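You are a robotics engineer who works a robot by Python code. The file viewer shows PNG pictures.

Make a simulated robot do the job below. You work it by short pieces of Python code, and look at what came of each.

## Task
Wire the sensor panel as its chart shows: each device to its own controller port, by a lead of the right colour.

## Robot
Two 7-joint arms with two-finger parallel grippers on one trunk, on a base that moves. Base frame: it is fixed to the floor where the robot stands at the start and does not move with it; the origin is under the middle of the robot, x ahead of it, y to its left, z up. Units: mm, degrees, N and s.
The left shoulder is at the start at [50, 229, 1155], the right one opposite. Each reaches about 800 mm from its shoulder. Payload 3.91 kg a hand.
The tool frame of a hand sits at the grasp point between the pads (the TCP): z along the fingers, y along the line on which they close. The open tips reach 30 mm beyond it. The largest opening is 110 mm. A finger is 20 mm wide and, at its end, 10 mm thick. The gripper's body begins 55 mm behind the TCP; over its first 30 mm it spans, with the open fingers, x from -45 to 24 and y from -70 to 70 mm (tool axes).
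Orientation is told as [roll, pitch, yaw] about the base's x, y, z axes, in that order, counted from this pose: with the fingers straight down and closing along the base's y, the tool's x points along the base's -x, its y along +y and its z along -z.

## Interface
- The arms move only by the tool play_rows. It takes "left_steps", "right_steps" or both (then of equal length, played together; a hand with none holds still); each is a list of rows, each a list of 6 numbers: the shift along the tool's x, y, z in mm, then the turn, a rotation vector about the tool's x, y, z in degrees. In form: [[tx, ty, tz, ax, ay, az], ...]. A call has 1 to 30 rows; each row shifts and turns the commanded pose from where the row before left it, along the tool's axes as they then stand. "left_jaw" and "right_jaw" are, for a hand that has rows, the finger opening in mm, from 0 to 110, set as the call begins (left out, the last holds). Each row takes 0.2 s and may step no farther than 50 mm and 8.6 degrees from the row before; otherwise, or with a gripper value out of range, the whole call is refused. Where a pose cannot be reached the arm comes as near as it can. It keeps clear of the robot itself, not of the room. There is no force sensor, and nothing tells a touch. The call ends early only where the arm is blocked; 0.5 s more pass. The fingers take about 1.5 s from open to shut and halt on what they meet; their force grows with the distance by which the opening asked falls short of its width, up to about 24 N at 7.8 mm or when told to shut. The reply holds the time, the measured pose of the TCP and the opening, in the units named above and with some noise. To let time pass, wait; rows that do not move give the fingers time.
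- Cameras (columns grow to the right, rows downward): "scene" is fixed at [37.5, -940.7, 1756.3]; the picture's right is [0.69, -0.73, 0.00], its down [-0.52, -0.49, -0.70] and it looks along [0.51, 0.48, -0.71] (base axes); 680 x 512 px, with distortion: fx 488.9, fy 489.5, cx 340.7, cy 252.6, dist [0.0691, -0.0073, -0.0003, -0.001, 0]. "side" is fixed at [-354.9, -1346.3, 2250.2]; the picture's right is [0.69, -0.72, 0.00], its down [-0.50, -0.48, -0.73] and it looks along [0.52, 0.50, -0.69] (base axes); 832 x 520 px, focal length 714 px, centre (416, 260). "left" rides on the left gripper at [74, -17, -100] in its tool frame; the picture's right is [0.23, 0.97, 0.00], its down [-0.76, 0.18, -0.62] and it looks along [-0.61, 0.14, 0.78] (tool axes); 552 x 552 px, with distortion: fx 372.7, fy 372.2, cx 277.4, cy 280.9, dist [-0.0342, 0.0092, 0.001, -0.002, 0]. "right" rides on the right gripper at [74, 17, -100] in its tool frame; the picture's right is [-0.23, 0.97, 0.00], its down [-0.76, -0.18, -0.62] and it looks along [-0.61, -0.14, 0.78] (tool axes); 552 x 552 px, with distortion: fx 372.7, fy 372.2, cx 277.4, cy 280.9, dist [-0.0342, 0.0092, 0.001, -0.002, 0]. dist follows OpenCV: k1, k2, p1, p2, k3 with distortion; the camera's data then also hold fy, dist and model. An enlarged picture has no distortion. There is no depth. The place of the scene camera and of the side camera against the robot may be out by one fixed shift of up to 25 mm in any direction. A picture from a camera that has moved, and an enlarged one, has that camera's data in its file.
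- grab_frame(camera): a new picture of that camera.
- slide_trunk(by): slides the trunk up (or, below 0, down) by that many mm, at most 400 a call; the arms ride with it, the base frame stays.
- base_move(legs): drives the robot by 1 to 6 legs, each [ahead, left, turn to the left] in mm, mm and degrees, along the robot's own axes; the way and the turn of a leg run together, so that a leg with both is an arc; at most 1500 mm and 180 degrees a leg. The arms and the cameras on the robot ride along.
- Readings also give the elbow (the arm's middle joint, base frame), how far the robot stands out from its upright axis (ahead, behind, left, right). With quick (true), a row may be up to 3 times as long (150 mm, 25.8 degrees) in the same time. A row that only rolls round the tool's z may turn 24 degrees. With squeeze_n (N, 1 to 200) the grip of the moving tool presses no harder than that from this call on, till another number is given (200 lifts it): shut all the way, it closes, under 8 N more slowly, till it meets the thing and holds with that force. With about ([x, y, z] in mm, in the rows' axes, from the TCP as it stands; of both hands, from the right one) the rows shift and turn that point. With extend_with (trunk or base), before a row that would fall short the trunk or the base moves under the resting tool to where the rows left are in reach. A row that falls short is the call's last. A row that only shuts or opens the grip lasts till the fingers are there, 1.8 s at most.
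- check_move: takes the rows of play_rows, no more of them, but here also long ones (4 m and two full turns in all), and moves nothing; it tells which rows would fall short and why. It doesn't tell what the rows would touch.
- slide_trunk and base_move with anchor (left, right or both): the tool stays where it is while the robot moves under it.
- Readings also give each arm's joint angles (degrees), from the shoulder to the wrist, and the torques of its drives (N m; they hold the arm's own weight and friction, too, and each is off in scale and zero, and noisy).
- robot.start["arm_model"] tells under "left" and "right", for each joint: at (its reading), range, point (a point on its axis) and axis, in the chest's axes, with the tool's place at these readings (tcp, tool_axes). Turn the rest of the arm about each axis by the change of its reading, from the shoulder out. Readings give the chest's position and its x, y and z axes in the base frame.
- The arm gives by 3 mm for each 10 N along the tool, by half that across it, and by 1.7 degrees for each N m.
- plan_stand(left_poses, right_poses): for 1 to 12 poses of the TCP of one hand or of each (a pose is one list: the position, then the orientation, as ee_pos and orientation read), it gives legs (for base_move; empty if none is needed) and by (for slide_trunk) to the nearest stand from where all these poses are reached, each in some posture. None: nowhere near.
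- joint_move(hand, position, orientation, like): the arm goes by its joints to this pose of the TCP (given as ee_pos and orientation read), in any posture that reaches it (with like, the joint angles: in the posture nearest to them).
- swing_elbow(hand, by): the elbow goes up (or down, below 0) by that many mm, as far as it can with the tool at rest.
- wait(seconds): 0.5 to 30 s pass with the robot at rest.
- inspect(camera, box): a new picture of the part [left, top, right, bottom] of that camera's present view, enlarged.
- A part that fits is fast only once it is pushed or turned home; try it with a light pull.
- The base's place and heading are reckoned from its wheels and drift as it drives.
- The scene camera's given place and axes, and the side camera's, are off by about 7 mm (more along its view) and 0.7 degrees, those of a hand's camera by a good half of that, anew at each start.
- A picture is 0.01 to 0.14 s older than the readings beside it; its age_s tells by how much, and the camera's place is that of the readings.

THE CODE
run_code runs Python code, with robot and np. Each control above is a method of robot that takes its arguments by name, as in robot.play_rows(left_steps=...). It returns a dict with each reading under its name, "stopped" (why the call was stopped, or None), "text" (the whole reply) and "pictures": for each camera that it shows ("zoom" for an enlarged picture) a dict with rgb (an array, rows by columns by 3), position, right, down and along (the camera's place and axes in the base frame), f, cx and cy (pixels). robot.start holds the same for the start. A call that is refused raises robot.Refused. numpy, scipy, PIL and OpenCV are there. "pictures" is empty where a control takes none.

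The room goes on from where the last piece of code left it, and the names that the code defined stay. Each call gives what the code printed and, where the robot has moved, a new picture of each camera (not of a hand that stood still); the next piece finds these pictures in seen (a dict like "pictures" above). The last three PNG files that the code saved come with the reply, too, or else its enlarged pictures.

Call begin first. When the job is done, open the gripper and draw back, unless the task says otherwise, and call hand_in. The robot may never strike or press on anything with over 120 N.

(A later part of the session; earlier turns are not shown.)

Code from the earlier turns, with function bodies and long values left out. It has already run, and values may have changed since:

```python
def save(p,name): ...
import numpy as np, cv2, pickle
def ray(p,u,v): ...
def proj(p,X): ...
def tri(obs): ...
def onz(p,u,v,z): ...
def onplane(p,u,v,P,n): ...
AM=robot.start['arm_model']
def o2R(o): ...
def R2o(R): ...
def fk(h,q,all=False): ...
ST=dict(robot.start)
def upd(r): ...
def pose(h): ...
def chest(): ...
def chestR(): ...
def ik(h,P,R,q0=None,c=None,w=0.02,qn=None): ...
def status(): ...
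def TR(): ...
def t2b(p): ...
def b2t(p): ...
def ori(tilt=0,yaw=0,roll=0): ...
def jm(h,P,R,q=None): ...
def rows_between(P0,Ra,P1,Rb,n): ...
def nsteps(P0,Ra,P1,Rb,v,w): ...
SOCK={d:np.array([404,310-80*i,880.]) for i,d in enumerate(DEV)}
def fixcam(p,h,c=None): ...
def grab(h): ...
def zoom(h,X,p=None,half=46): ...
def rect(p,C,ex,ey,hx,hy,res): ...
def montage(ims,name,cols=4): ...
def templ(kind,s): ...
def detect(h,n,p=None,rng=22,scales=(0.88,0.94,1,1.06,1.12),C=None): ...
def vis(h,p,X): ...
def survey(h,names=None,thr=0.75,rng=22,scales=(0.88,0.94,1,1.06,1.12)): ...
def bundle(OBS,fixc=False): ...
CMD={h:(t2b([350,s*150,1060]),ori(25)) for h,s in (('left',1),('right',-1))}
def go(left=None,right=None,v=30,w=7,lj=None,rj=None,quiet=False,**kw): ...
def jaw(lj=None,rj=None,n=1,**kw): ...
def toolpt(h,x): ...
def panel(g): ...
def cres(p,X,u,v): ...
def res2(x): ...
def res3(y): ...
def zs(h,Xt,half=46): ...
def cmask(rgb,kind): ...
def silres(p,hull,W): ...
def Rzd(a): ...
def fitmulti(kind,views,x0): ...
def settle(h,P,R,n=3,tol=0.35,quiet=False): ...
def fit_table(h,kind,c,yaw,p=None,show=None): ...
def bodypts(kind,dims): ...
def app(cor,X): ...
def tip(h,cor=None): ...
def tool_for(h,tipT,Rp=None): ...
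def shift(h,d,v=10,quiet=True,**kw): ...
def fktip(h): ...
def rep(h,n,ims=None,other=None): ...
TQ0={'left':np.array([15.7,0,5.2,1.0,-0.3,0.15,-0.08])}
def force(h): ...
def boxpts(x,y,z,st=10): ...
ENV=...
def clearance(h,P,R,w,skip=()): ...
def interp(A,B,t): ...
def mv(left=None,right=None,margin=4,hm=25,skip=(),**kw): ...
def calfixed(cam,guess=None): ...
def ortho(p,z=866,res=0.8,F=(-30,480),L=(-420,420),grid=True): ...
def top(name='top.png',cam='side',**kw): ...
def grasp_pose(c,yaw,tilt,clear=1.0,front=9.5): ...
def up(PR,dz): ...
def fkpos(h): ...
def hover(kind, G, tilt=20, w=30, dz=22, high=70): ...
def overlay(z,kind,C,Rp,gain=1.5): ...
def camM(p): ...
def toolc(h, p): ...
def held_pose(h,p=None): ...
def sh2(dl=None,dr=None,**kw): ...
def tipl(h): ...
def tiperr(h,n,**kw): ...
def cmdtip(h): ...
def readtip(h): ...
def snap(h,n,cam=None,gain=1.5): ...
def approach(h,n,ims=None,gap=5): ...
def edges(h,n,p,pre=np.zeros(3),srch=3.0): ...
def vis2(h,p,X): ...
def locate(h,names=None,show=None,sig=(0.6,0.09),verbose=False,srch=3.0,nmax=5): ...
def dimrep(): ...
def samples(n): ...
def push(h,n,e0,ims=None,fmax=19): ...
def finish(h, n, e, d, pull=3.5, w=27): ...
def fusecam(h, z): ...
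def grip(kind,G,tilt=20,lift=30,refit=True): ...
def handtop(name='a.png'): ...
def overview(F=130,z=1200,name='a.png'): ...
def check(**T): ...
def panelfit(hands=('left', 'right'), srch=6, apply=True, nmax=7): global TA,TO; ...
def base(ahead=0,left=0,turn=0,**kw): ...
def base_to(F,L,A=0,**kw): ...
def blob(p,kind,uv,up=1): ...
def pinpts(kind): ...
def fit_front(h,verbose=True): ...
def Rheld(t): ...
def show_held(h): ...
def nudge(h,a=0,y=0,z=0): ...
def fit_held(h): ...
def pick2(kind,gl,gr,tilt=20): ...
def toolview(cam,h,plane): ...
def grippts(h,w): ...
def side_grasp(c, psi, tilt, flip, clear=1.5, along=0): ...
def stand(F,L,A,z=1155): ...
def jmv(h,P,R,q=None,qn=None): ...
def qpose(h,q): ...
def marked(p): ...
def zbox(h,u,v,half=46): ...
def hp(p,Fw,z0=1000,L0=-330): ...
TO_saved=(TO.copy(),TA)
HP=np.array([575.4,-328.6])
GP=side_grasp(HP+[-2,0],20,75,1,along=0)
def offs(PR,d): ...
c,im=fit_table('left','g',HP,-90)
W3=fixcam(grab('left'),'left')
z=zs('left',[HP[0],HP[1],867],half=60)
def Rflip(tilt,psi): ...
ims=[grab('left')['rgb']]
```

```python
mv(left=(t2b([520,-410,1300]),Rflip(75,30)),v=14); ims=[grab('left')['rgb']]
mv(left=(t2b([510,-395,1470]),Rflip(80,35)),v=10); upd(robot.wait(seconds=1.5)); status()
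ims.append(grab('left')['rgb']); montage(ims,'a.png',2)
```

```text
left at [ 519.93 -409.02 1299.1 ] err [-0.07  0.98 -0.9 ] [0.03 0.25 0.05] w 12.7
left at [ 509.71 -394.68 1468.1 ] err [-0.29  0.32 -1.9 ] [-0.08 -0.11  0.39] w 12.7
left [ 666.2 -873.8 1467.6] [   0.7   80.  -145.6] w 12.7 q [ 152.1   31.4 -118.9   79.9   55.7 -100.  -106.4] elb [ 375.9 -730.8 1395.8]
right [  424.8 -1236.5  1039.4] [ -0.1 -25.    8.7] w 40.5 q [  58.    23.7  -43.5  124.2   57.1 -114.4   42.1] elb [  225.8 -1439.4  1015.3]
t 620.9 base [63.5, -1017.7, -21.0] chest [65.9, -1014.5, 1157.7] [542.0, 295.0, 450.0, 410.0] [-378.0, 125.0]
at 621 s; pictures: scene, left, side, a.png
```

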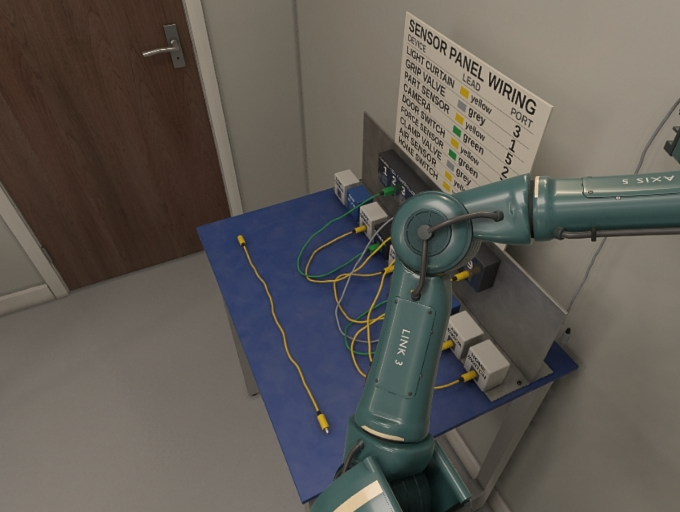

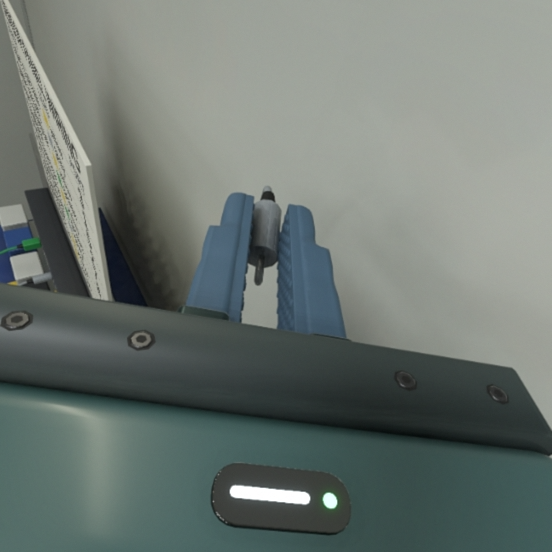

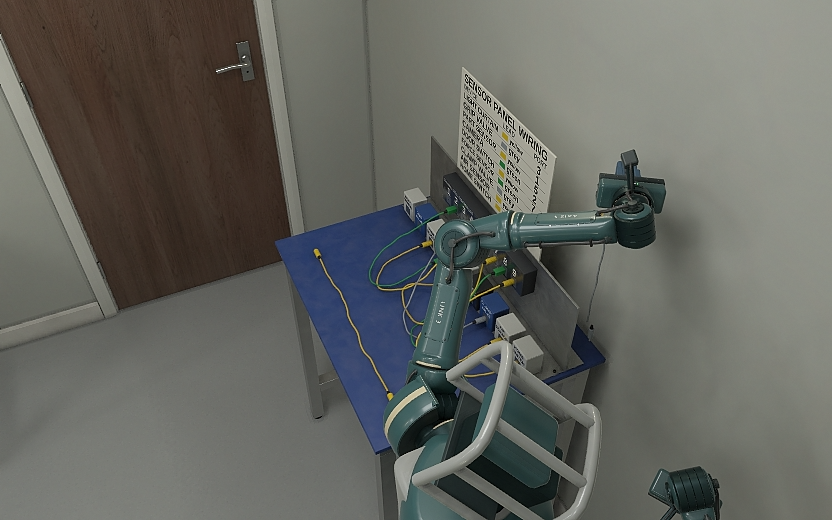

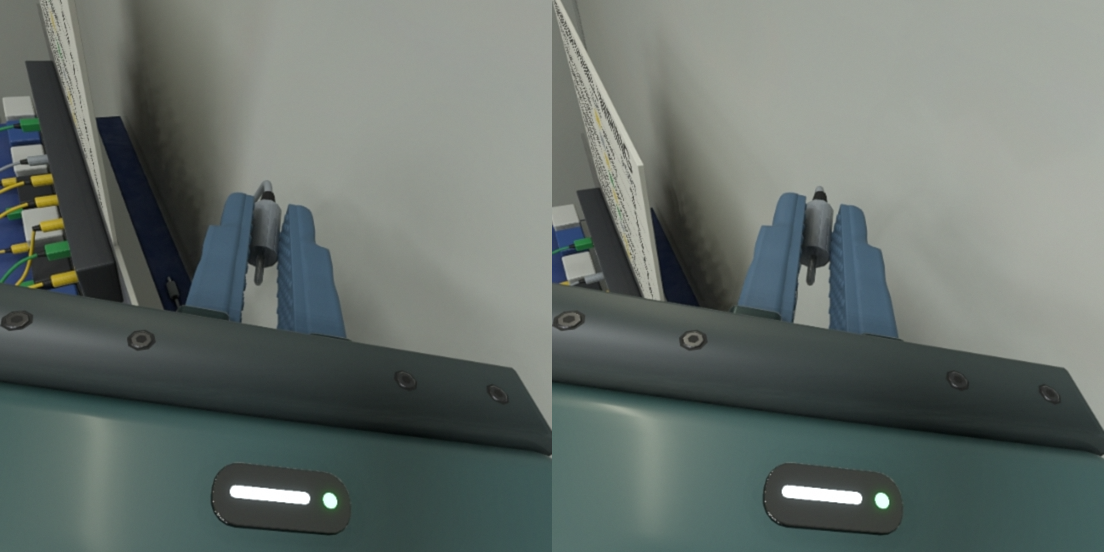

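```python
r=robot.inspect(camera='side',box=[550,285,640,375]); a=r['pictures']['zoom']['rgb']
mv(left=(t2b([490,-520,1480]),Rflip(80,45)),v=10); upd(robot.wait(seconds=1))
mv(left=(t2b([430,-530,1480]),Rflip(80,55)),v=10); upd(robot.wait(seconds=1.5)); status()
r=robot.inspect(camera='side',box=[540,200,740,460]); montage([a,r['pictures']['zoom']['rgb']],'a.png',2)
```

```text
left at [ 490.87 -520.55 1478.3 ] err [ 0.87 -0.55 -1.7 ] [-0.16  0.26  0.37] w 12.7
left at [ 432.79 -530.08 1478.  ] err [ 2.79 -0.08 -2.  ] [0.03 0.14 0.07] w 12.7
left [ 544.4 -971.6 1478.1] [  -0.7   79.9 -167.2] w 12.7 q [ 158.8   29.7 -104.9   96.3   67.8 -103.9 -103.4] elb [ 341.5 -731.6 1416.1]
right [  424.8 -1236.5  1039.4] [ -0.1 -25.    8.7] w 40.5 q [  57.9   23.7  -43.5  124.2   57.1 -114.4   42.1] elb [  225.3 -1441.3  1016.2]
t 631.9 base [63.5, -1017.7, -21.0] chest [65.9, -1014.5, 1158.0] [465.0, 295.0, 432.0, 410.0] [-378.0, 125.0]
at 632 s; pictures: scene, left, side, a.png
```

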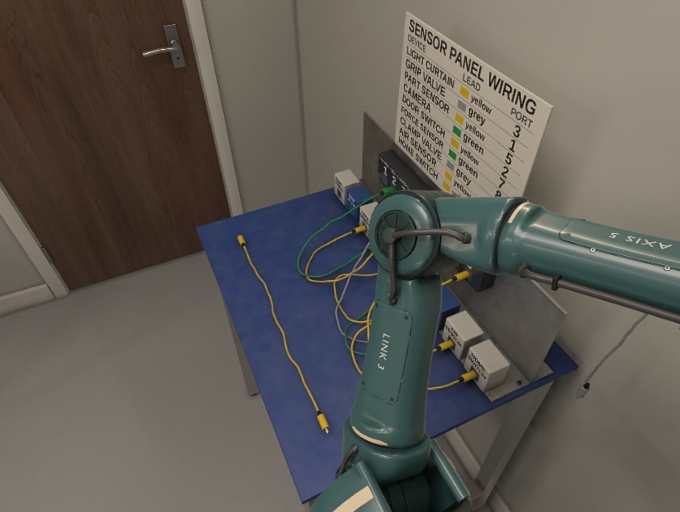

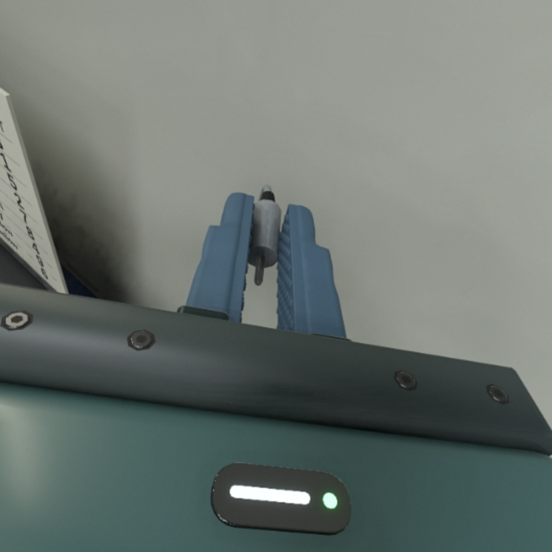

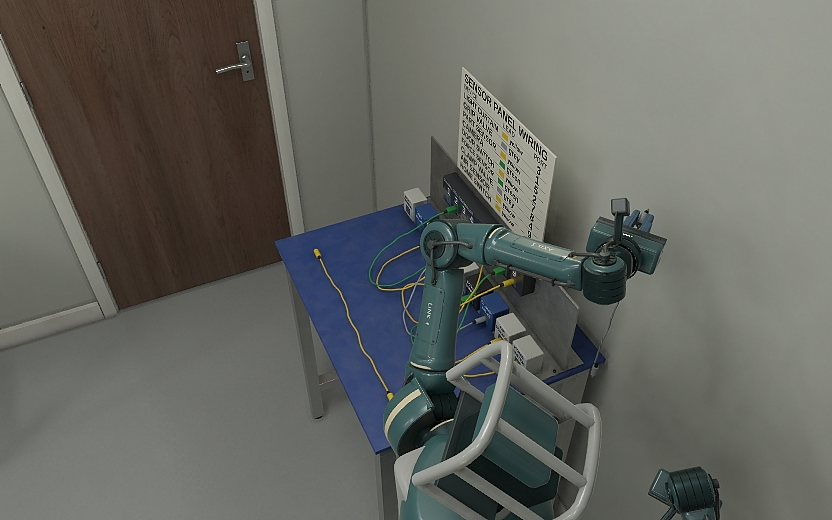

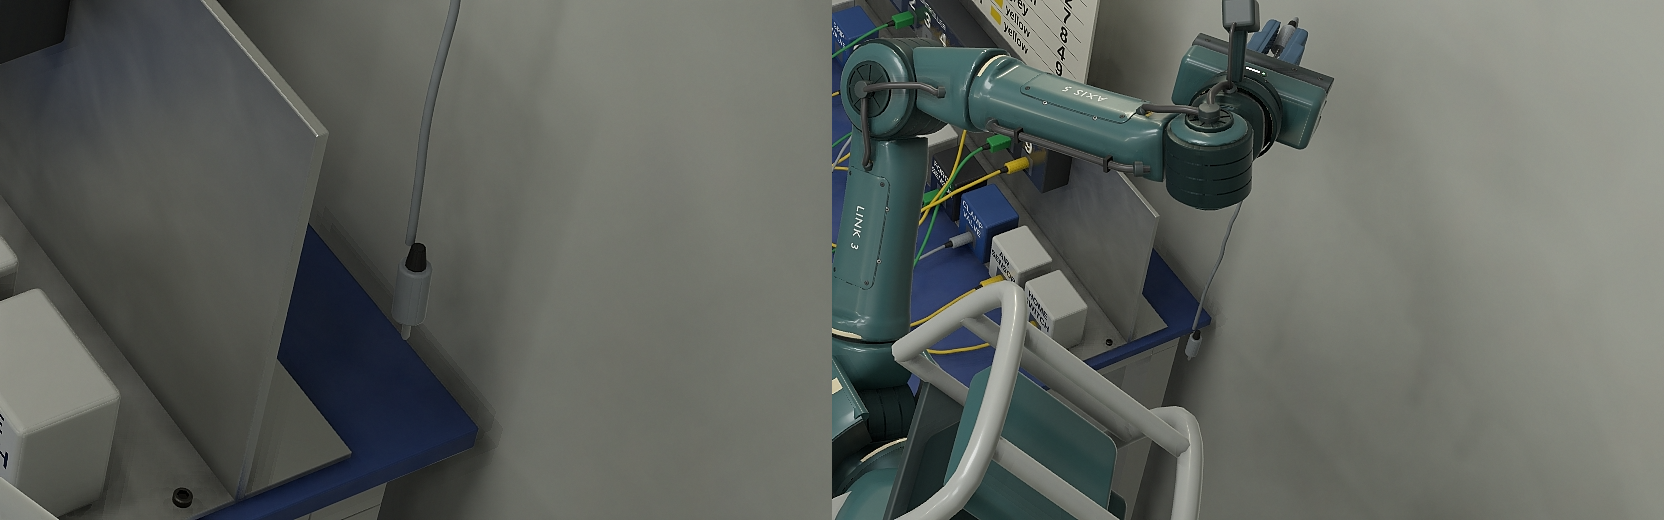

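```python
base_to(-380,-740,0); upd(robot.wait(seconds=2))
base_to(-380,-400,0); base_to(-380,-60,0); upd(robot.wait(seconds=3)); status()
TO,TA=TO_saved[0].copy(),TO_saved[1]
```

```text
base in table frame [-372.37 -737.14] -0.12
base in table frame [-382.87 -405.35] 0.18
base in table frame [-378.91  -58.78] -0.32
left [ 444.6 -196.2 1477.9] [  -0.6   80.  -167.9] w 12.7 q [ 158.8   29.7 -104.9   96.3   67.8 -103.9 -103.4] elb [ 249.2   48.2 1415.1]
right [ 323.7 -462.  1040.2] [ -0.1 -25.1   7.8] w 40.5 q [  57.9   23.7  -43.5  124.2   57.1 -114.4   42.1] elb [ 118.4 -662.4 1016.8]
t 651.9 base [-35.7, -233.9, -22.0] chest [-34.6, -235.0, 1157.9] [465.0, 295.0, 432.0, 410.0] [-378.0, 125.0]
at 652 s; pictures: scene, right, left, side
```

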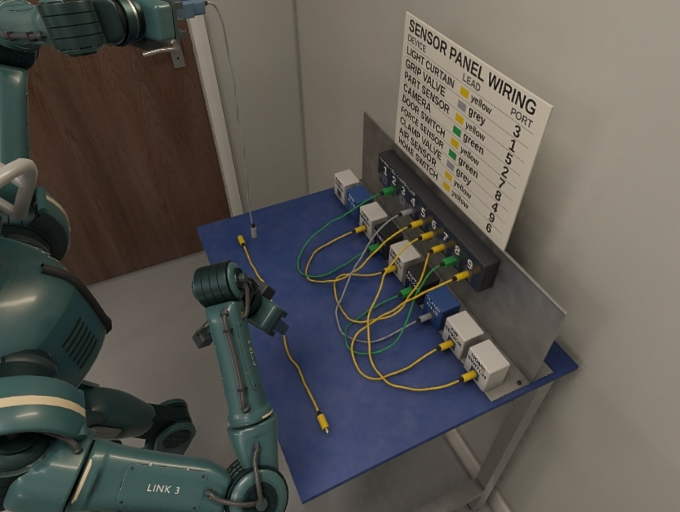

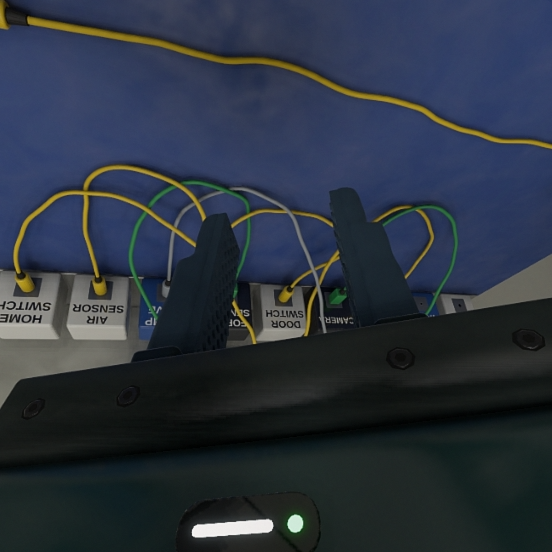

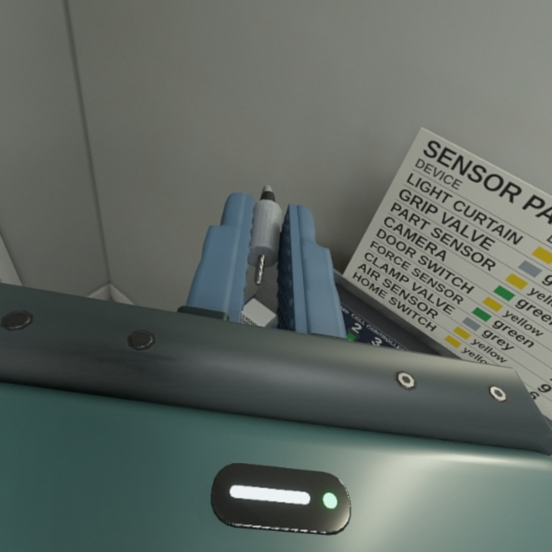

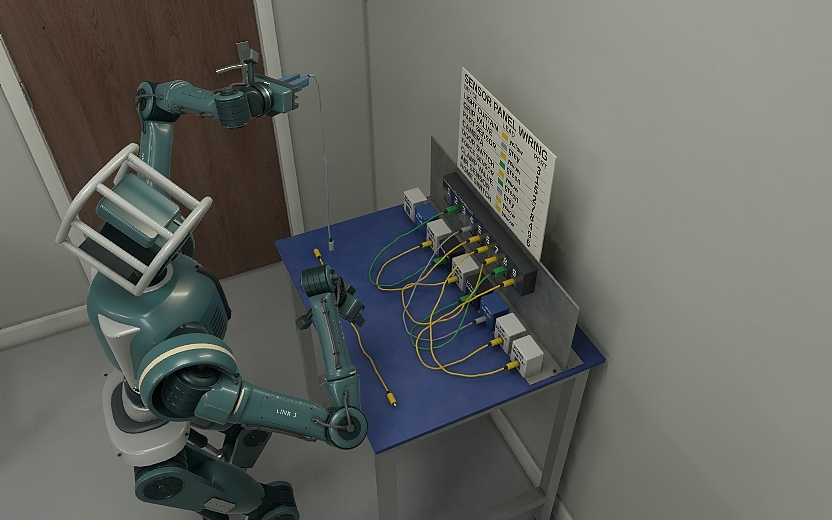

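```python
status()
```

```text
left [ 444.6 -196.2 1477.9] [  -0.6   80.  -167.9] w 12.7 q [ 158.8   29.7 -104.9   96.3   67.8 -103.9 -103.4] elb [ 249.2   48.2 1415.1]
right [ 323.7 -462.  1040.2] [ -0.1 -25.1   7.8] w 40.5 q [  57.9   23.7  -43.5  124.2   57.1 -114.4   42.1] elb [ 118.4 -662.4 1016.8]
t 651.9 base [-35.7, -233.9, -22.0] chest [-34.6, -235.0, 1157.9] [465.0, 295.0, 432.0, 410.0] [-378.0, 125.0]
at 652 s; pictures: none, as the robot has not moved
```

```python
from PIL import Image
a=grab('scene');b=grab('side')
Image.fromarray(a['rgb']).resize((1360,1024)).save('a.png');Image.fromarray(b['rgb']).resize((1664,1040)).save('b.png')
print(TO,TA)
```

```text
[ 339.82 -328.53    0.  ] -21.677928999799313
at 655 s; pictures: a.png, b.png
```

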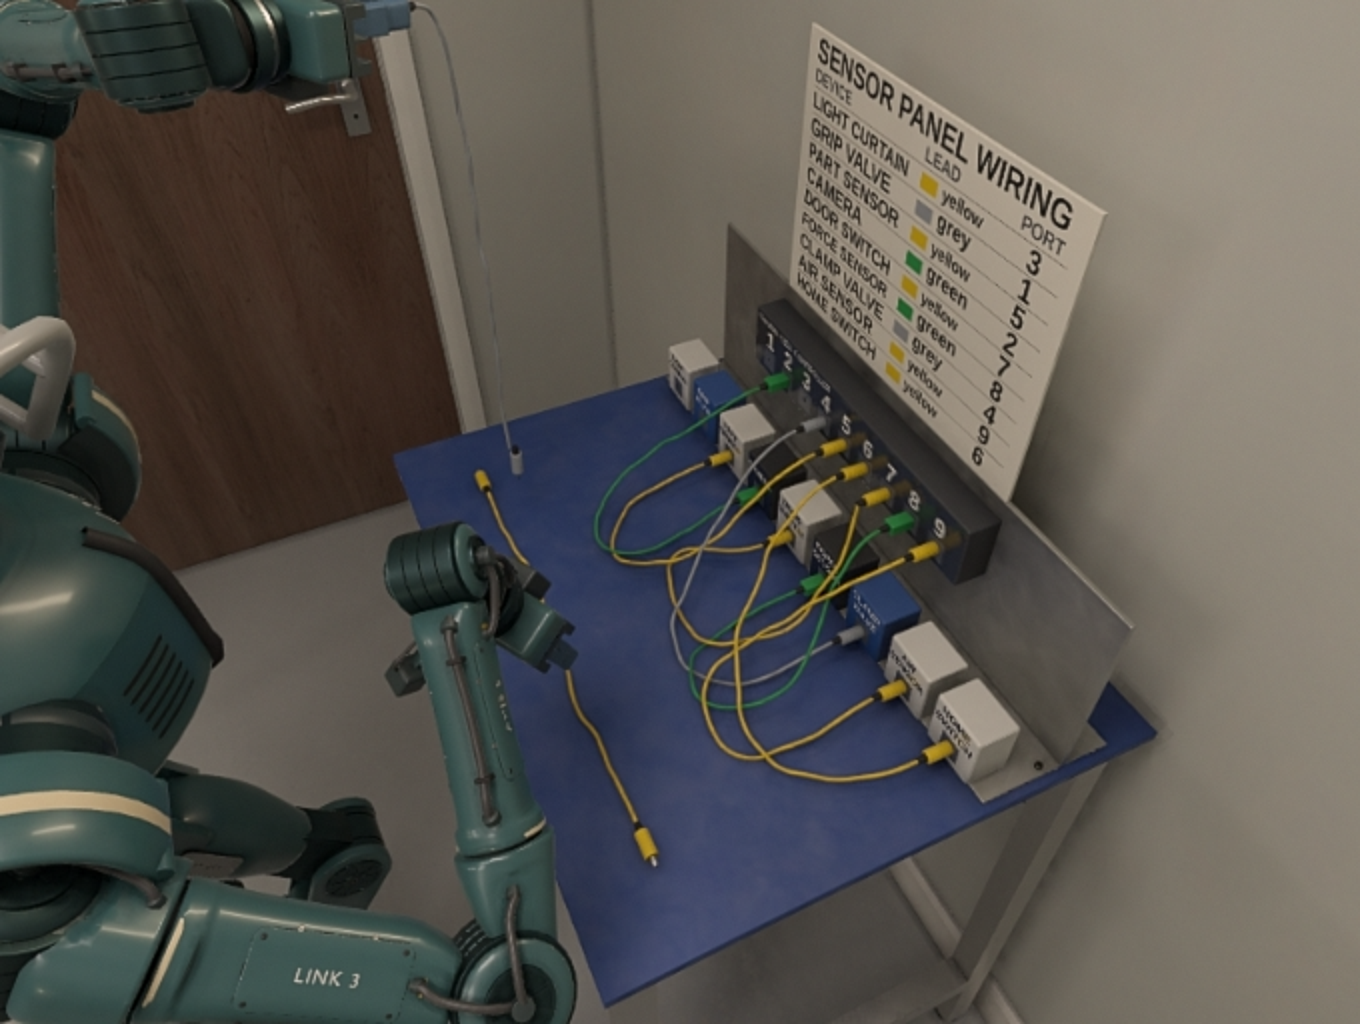

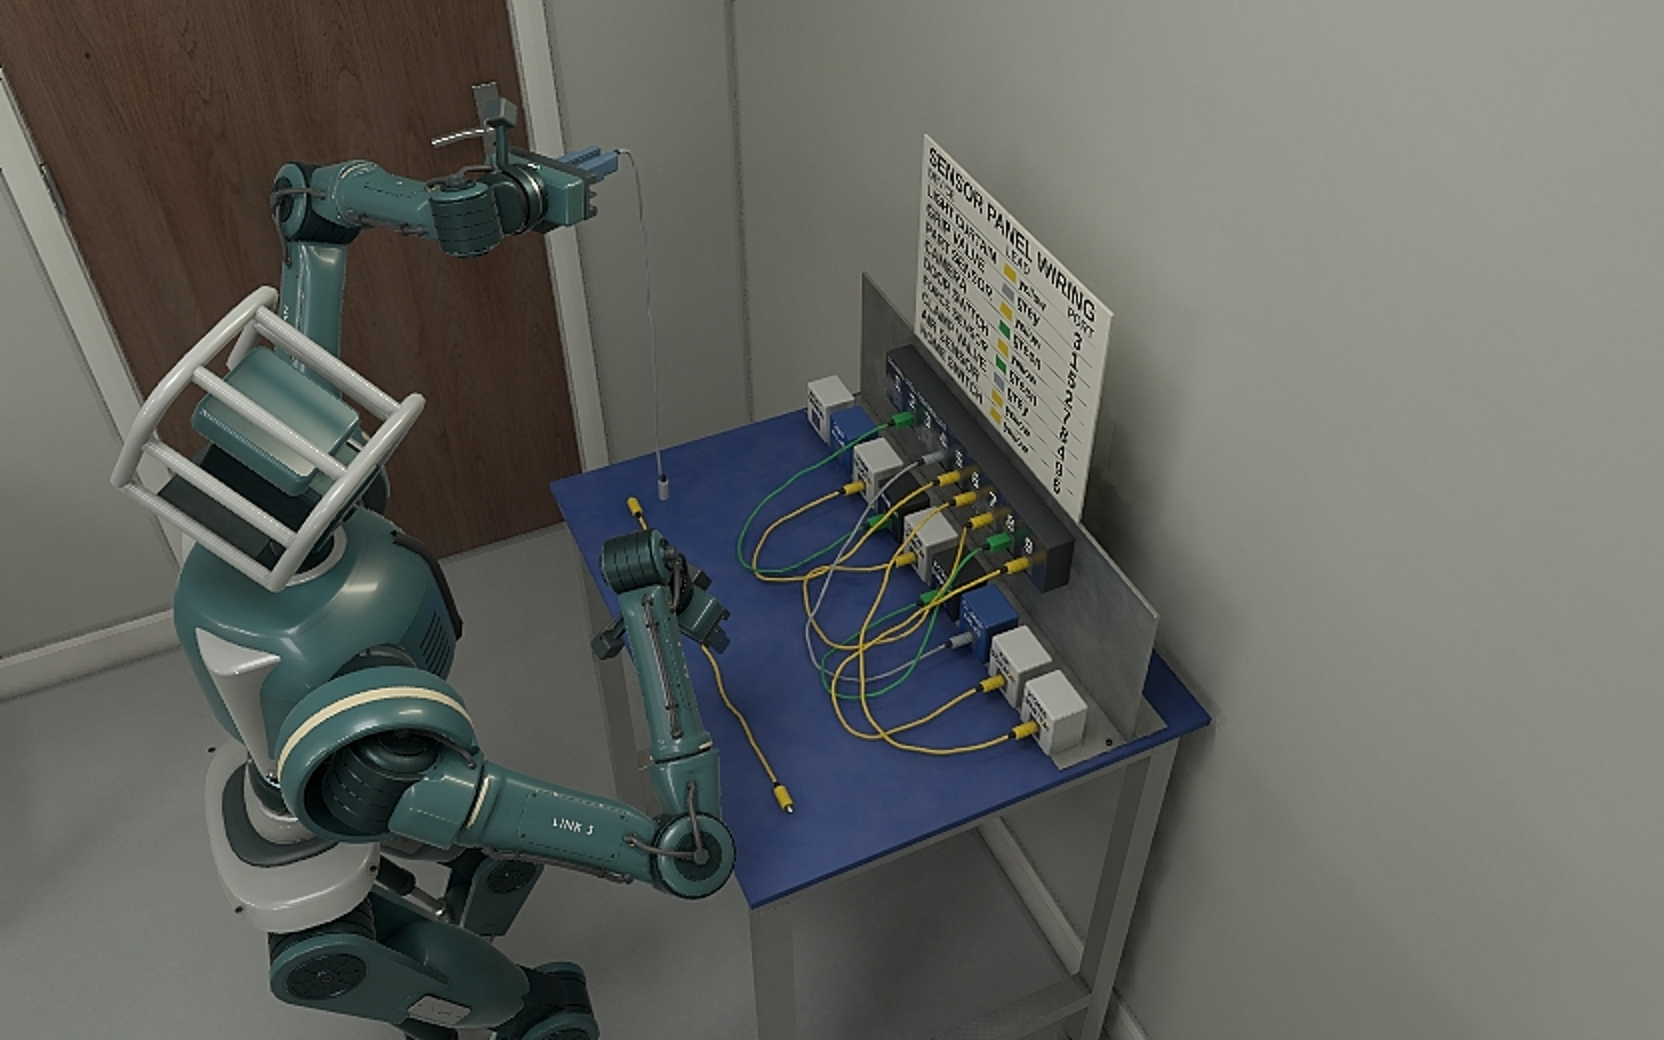

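```python
mv(right=(t2b([190,-20,1080]),ori(25,20)),v=20); upd(robot.wait(seconds=0.5))
def marks(h,names,half=30):
    ims=[]
    for n in names:
        z=zs(h,SOCK[n],half=half); im=z['rgb'].copy(); u=proj(z,t2b(SOCK[n])).ravel(); cv2.drawMarker(im,(int(u[0]),int(u[1])),(255,0,0),cv2.MARKER_CROSS,20,1); ims.append(im)
    return ims
montage(marks('right',['p1','p3','grip','light']),'a.png',2)
panelfit(hands=('right',),apply=False)
```

```text
right at [ 189.79  -19.44 1078.5 ] err [-0.21  0.56 -1.5 ] [0.07 0.34 0.46] w 40.5
panelfit [-1.47 -4.7  -0.44] inliers 61 of 118 per-cam [-0.01 -0.01  0.45  0.06 -0.07 -0.  ]
at 661 s; pictures: scene, right, side, a.png
```

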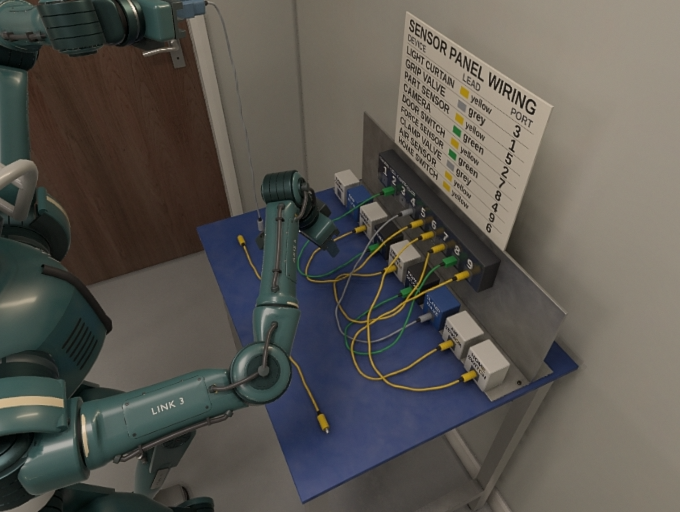

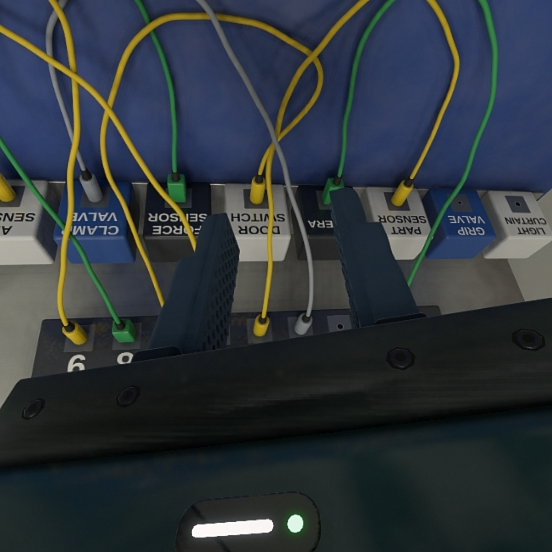

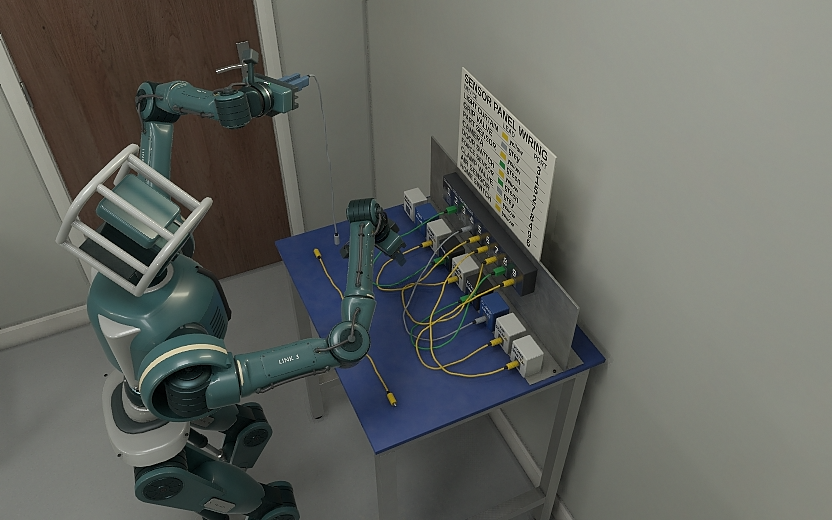

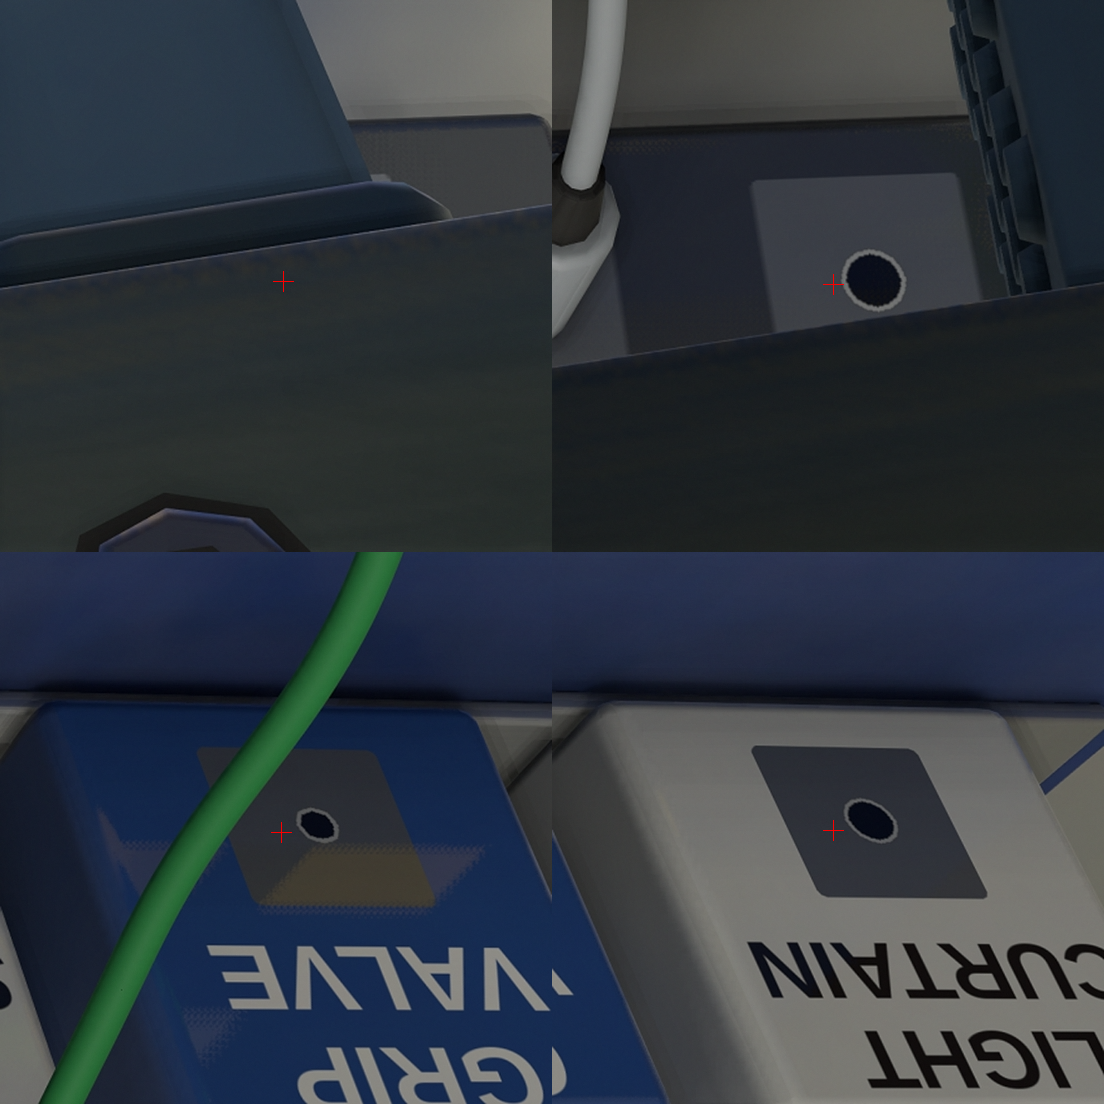

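```python
panelfit(hands=('right',)); panelfit(hands=('right',),srch=2)
mv(right=(t2b([0,-430,1100]),ori(25,10)),v=25)
p=grab('left'); Image.fromarray(p['rgb']).resize((1104,1104)).save('a.png')
P,R=pose('left'); z=zs('side',b2t(P),half=70); z2=zs('scene',b2t(P),half=70); montage([z['rgb'],z2['rgb']],'b.png',2)
print(ENV)
```

```text
panelfit [-1.53 -4.73 -0.43] inliers 59 of 118 per-cam [-0.01 -0.01  0.44  0.06 -0.07 -0.  ]
panelfit [-0.2   0.28  0.06] inliers 62 of 106 per-cam [-0.    0.    0.53  0.   -0.06  0.  ]
right at [  -0.92 -427.47 1100.8 ] err [-0.92  2.53  0.8 ] [-0.09 -0.02 -0.03] w 40.5
{'table': ([-15, -381, 780], [606, 381, 860.5]), 'ctrl': ([445, -212, 985], [487, 212, 1066]), 'plate': ([487.5, -372, 860], [493.5, 372, 1100]), 'chart': ([486, -225, 1090], [496, 225, 1395]), 'wall': ([607, -2000, 0], [700, 2000, 2500]), 'light': ([385, np.float64(289.0), 860], [450, np.float64(351.0), 936.5]), 'grip': ([385, np.float64(209.0), 860], [450, np.float64(271.0), 936.5]), 'part': ([385, np.float64(129.0), 860], [450, np.float64(191.0), 936.5]), 'camera': ([385, np.float64(49.0), 860], [450, np.float64(111.0), 936.5]), 'door': ([385, np.float64(-31.0), 860], [450, np.float64(31.0), 936.5]), 'force': ([385, np.float64(-111.0), 860], [450, np.float64(-49.0), 936.5]), 'clamp': ([385, np.float64(-191.0), 860], [450, np.float64(-129.0), 936.5]), 'air': ([385, np.float64(-271.0), 860], [450, np.float64(-209.0), 936.5]), 'home': ([385, np.float64(-351.0), 860], [450, np.float64(-289.0), 936.5]), 'baseplate': ([385, -372, 860], [548, 372, 863.5]), 'bench': ([-30, -1900, 0], [610, -1215, 1100])}
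at 665 s; pictures: scene, right, side, a.png, b.png
```

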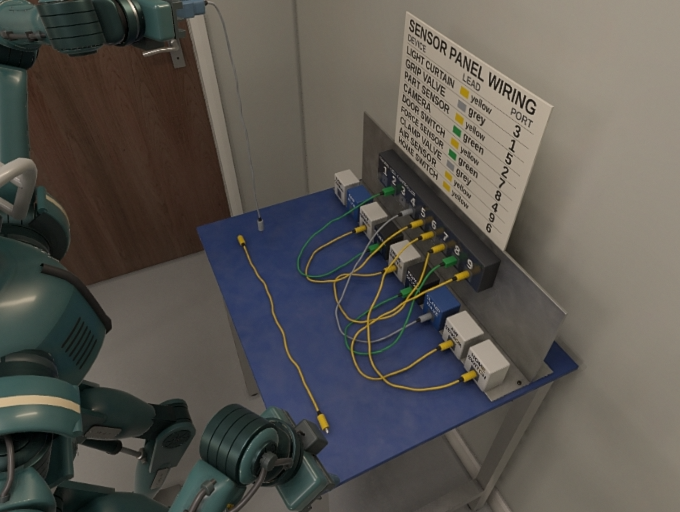

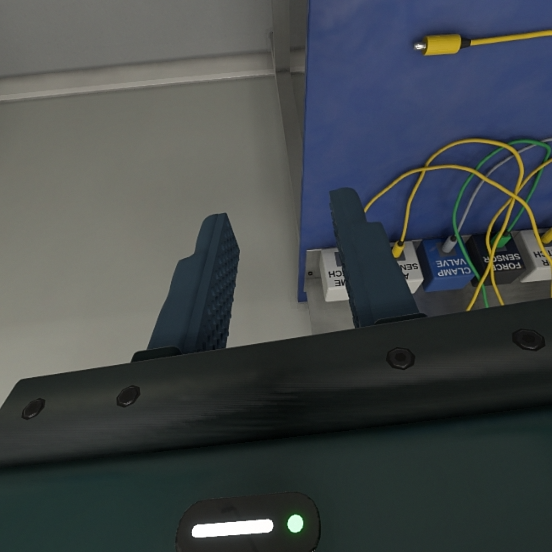

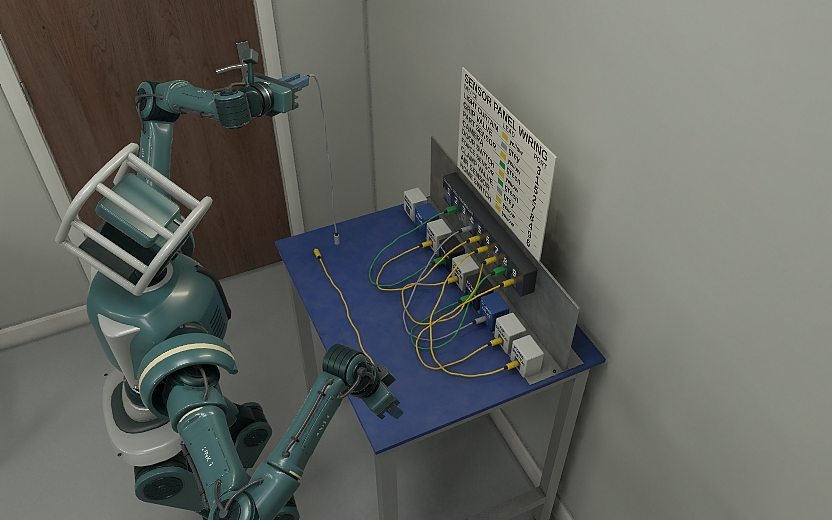

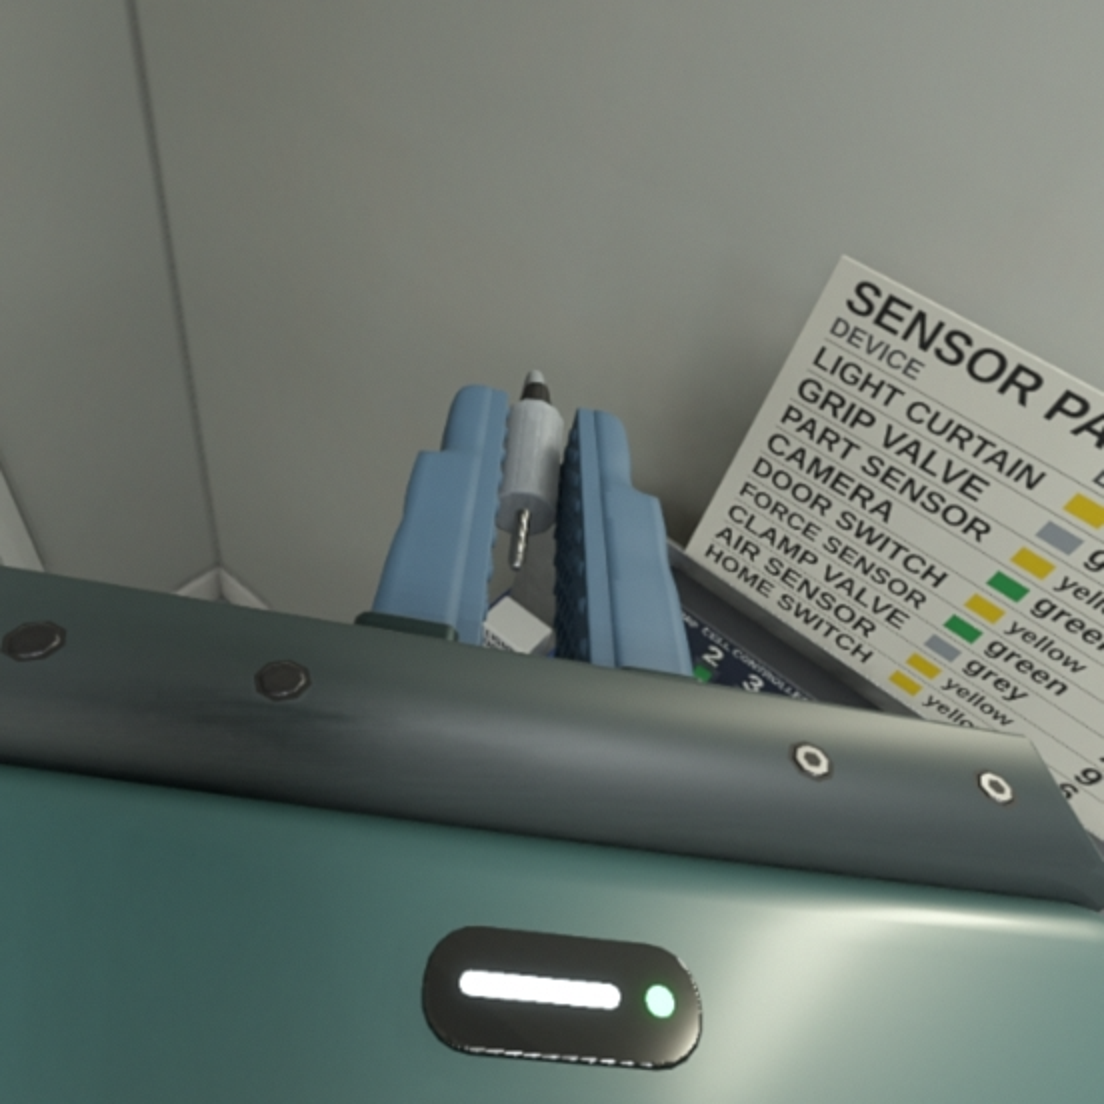

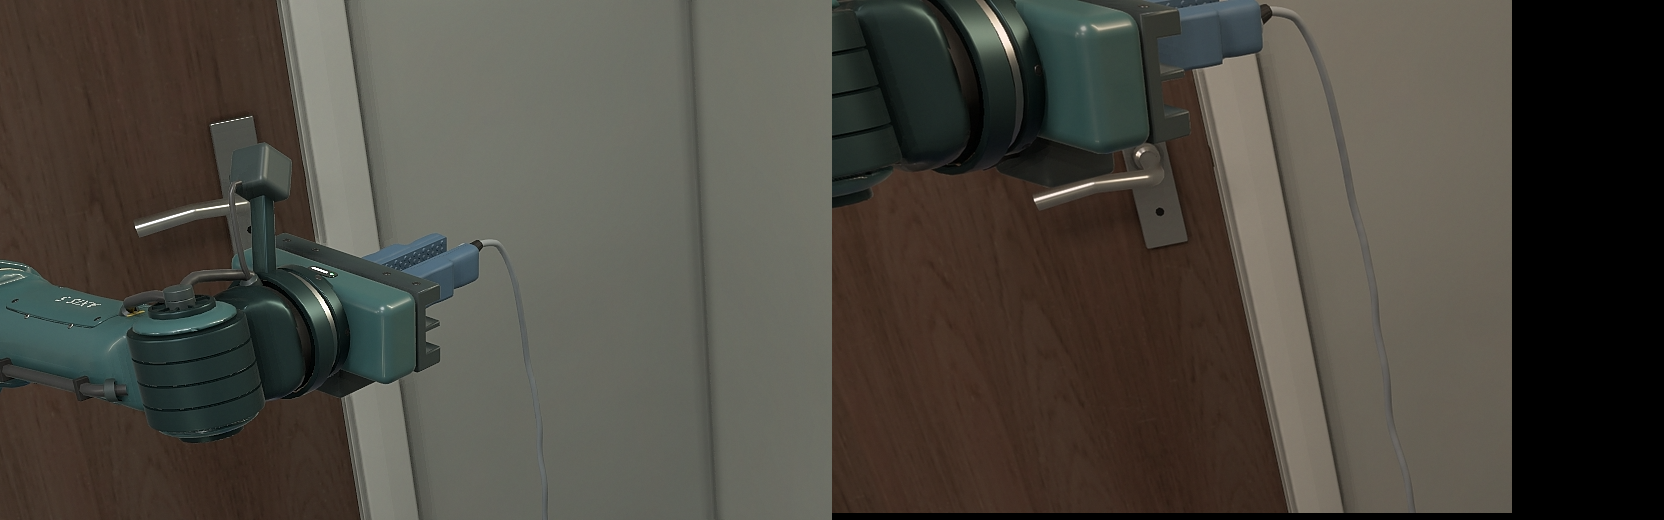

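```python
def Ry(tilt,yaw): return Rflip(tilt,90-yaw)
path=[(t2b([70,90,1478]),Ry(75,-20)),(t2b([110,-40,1478]),Ry(70,-60)),(t2b([130,-195,1460]),Ry(65,-90)),(t2b([130,-195,1400]),Ry(65,-90)),(t2b([130,50,1150]),Ry(65,-90)),(t2b([130,300,884]),Ry(65,-90))]
def checkpath(h,path):
    rows=[];cur=CMD[h]
    for t in path:
        rows+=rows_between(*cur,*t,max(2,30//len(path)));cur=t
    print(robot.check_move(**{h+'_steps':rows})['text'])
checkpath('left',path)
q=np.array(ST['left_joint_angles']) if 'left_joint_angles' in ST else None
print([k for k in ST])
q=np.array([158.8,29.7,-104.9,96.3,67.8,-103.9,-103.4])
for t in path:
    q,e=ik('left',*t,q0=q,qn=q); print(q.round(0),round(e,1))
print(AM['left']['range'])
```

```text
left hand would fall short: row 10, 11, 12, 13, 14, 15, 16, 17, 18, 19, 20, 21, 22, 23, 24, 25, 26, 27, 28, 29, 30 (row 10: joint 7 at its end (1 is at the shoulder); short by 13.0 mm and 4.0 degrees; another posture of the arm reaches the last pose; with extend_with the robot looks for a place from which the rows are in reach)
['stopped', 'text', 'time_s', 'left_ee_pos', 'left_orientation', 'left_width', 'left_joint angles', 'left_joint torques', 'left_elbow', 'right_ee_pos', 'right_orientation', 'right_width', 'right_joint angles', 'right_joint torques', 'right_elbow', 'trunk travel left (down, up)', 'robot x, y, heading', 'stands out', 'chest position', 'chest axes', 'pictures', 'arm_model', "left joints allow a turn about the tool's z of", "right joints allow a turn about the tool's z of", 'left hand out of reach, approached as far as the arm can', 'right hand out of reach, approached as far as the arm can']
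[ 143.   44.  -84.   97.   86.  -69. -135.] 0.0
[ 113.   19.  -44.   73.   90.  -75. -170.] 14.1
[ 110.    1.  -46.   65.   90.  -66. -170.] 95.9
[ 105.    4.  -50.   73.   90.  -62. -170.] 86.5
[ 127.   40. -134.   87.    9.   55.  -90.] 0.0
[  86.   47. -139.   44.   13.   87. -128.] 0.0
[[-66.0, 170.0], [-23.0, 147.0], [-147.0, 147.0], [2.0, 144.0], [-164.0, 164.0], [-115.0, 115.0], [-172.0, 172.0]]
at 665 s; pictures: scene, side
```

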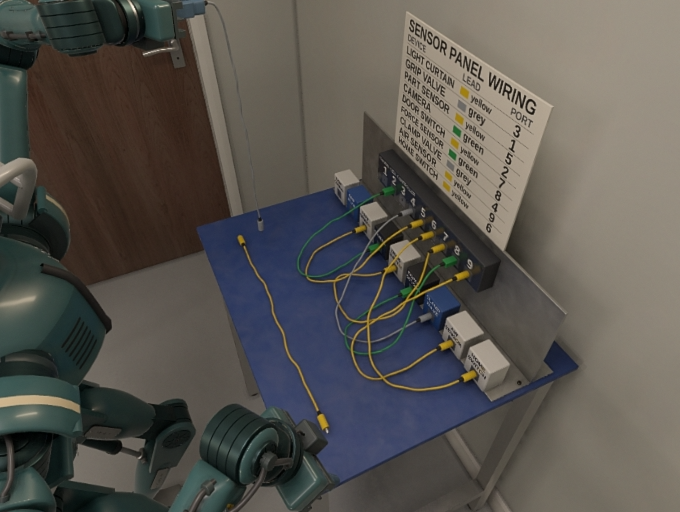

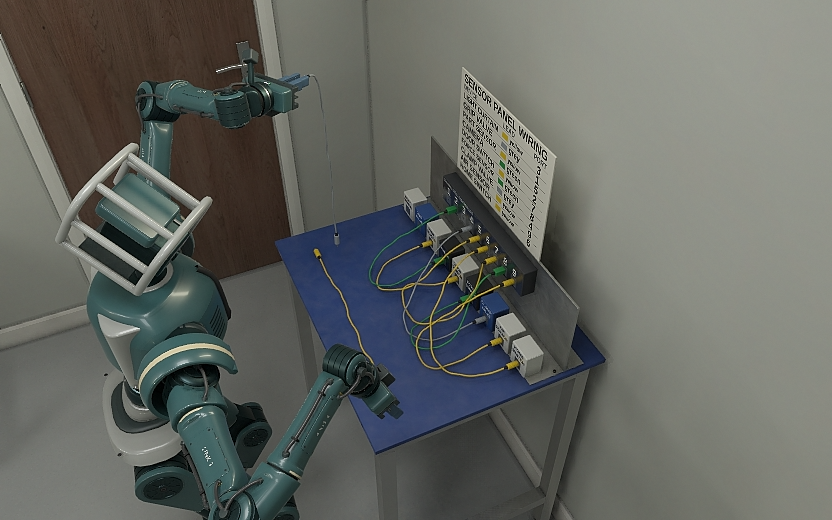

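```python
def FK(h,q):
    p,r=fk(h,q); return chest()[0]+chestR()@p, chestR()@r
def desc(h,q):
    P,R=FK(h,q); Rt=TR().T@R
    return 'q %s tcp %s z %s x %s'%(np.round(q),b2t(P).round(),Rt[:,2].round(2),Rt[:,0].round(2))
q=np.array([86,47,-139,44,13,87,-128.]);Q=[]
for t in [(t2b([130,300,884]),Ry(65,-90)),(t2b([130,175,1020]),Ry(65,-90)),(t2b([130,50,1150]),Ry(65,-90)),(t2b([130,-75,1280]),Ry(70,-85)),(t2b([130,-195,1400]),Ry(80,-70)),(t2b([130,-195,1470]),Ry(80,-70))]:
    q,e=ik('left',*t,q0=q,qn=q); print(desc('left',q),round(e,1)); Q.append(q)
q0=np.array(ST['left_joint angles'])
for s in np.linspace(0,1,9): print(desc('left',q0+(Q[-1]-q0)*s))
```

```text
q [  86.   47. -139.   44.   12.   87. -128.] tcp [130. 300. 884.] z [ 0.   -0.91 -0.42] x [-0.   -0.42  0.91] 0.0
q [ 115.   50. -143.   79.    9.   65. -111.] tcp [ 130.  175. 1020.] z [-0.   -0.91 -0.42] x [-0.   -0.42  0.91] 0.0
q [ 126.   41. -132.   87.    6.   54.  -89.] tcp [ 130.   50. 1150.] z [-0.   -0.91 -0.42] x [-0.   -0.42  0.91] 0.0
q [ 131.   27. -119.   81.    7.   44.  -68.] tcp [ 130.  -75. 1280.] z [ 0.08 -0.94 -0.34] x [ 0.03 -0.34  0.94] 0.0
q [ 138.   10. -112.   70.    1.   23.  -44.] tcp [ 130. -195. 1400.] z [ 0.34 -0.93 -0.17] x [ 0.06 -0.16  0.98] 0.0
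q [ 140.    4. -111.   53.   -2.   36.  -37.] tcp [ 130. -195. 1470.] z [ 0.34 -0.93 -0.17] x [ 0.06 -0.16  0.98] 0.0
q [ 159.   30. -105.   96.   68. -104. -103.] tcp [  46.  159. 1478.] z [ 0.82  0.55 -0.17] x [0.15 0.1  0.98]
q [ 157.   27. -106.   91.   59.  -86.  -95.] tcp [  93.  114. 1520.] z [0.93 0.36 0.02] x [-0.08  0.17  0.98]
q [ 154.   23. -106.   86.   50.  -69.  -87.] tcp [ 124.   64. 1559.] z [0.97 0.15 0.21] x [-0.24  0.25  0.94]
q [ 152.   20. -107.   80.   42.  -52.  -78.] tcp [ 140.   10. 1589.] z [ 0.93 -0.09  0.36] x [-0.32  0.32  0.89]
q [ 150.   17. -108.   75.   33.  -34.  -70.] tcp [ 145.  -47. 1604.] z [ 0.83 -0.34  0.44] x [-0.32  0.36  0.88]
q [ 147.   14. -109.   70.   24.  -17.  -62.] tcp [ 142. -100. 1598.] z [ 0.7  -0.57  0.42] x [-0.26  0.34  0.9 ]
q [ 145.   11. -109.   64.   15.    1.  -53.] tcp [ 137. -147. 1571.] z [ 0.57 -0.77  0.3 ] x [-0.18  0.24  0.95]
q [ 143.    7. -110.   59.    7.   18.  -45.] tcp [ 132. -180. 1527.] z [ 0.44 -0.89  0.09] x [-0.07  0.07  1.  ]
q [ 140.    4. -111.   53.   -2.   36.  -37.] tcp [ 130. -195. 1470.] z [ 0.34 -0.93 -0.17] x [ 0.06 -0.16  0.98]
at 665 s; pictures: none, as the robot has not moved
```

```python
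qA=Q[-1].copy()
for s in np.linspace(0,1,13)[1:5]:
    q=q0+(qA-q0)*s; t0=ST['time_s']; P,R=FK('left',q); r=jm('left',P,R,q); CMD['left']=(P,R)
    print(round(ST['time_s']-t0,1),r['stopped'],np.round(ST['left_joint angles']),q.round(),b2t(pose('left')[0]).round(),ST['left_width'])
    if r['stopped'] or np.abs(np.array(ST['left_joint angles'])-q).max()>15: break
```

```text
0.9 None [ 156.   28. -103.   93.   61.  -94.  -98.] [ 157.   28. -105.   93.   62.  -92.  -98.] [  77.  129. 1506.] 12.7
1.0 None [ 153.   26. -102.   89.   54.  -83.  -94.] [ 156.   25. -106.   89.   56.  -81.  -92.] [ 103.   98. 1533.] 12.7
1.5 None [ 152.   24. -103.   86.   48.  -71.  -88.] [ 154.   23. -106.   86.   50.  -69.  -87.] [ 124.   64. 1558.] 12.7
1.0 None [ 150.   22. -103.   82.   43.  -59.  -83.] [ 153.   21. -107.   82.   45.  -57.  -81.] [ 138.   28. 1580.] 12.7
at 669 s; pictures: scene, left, side
```

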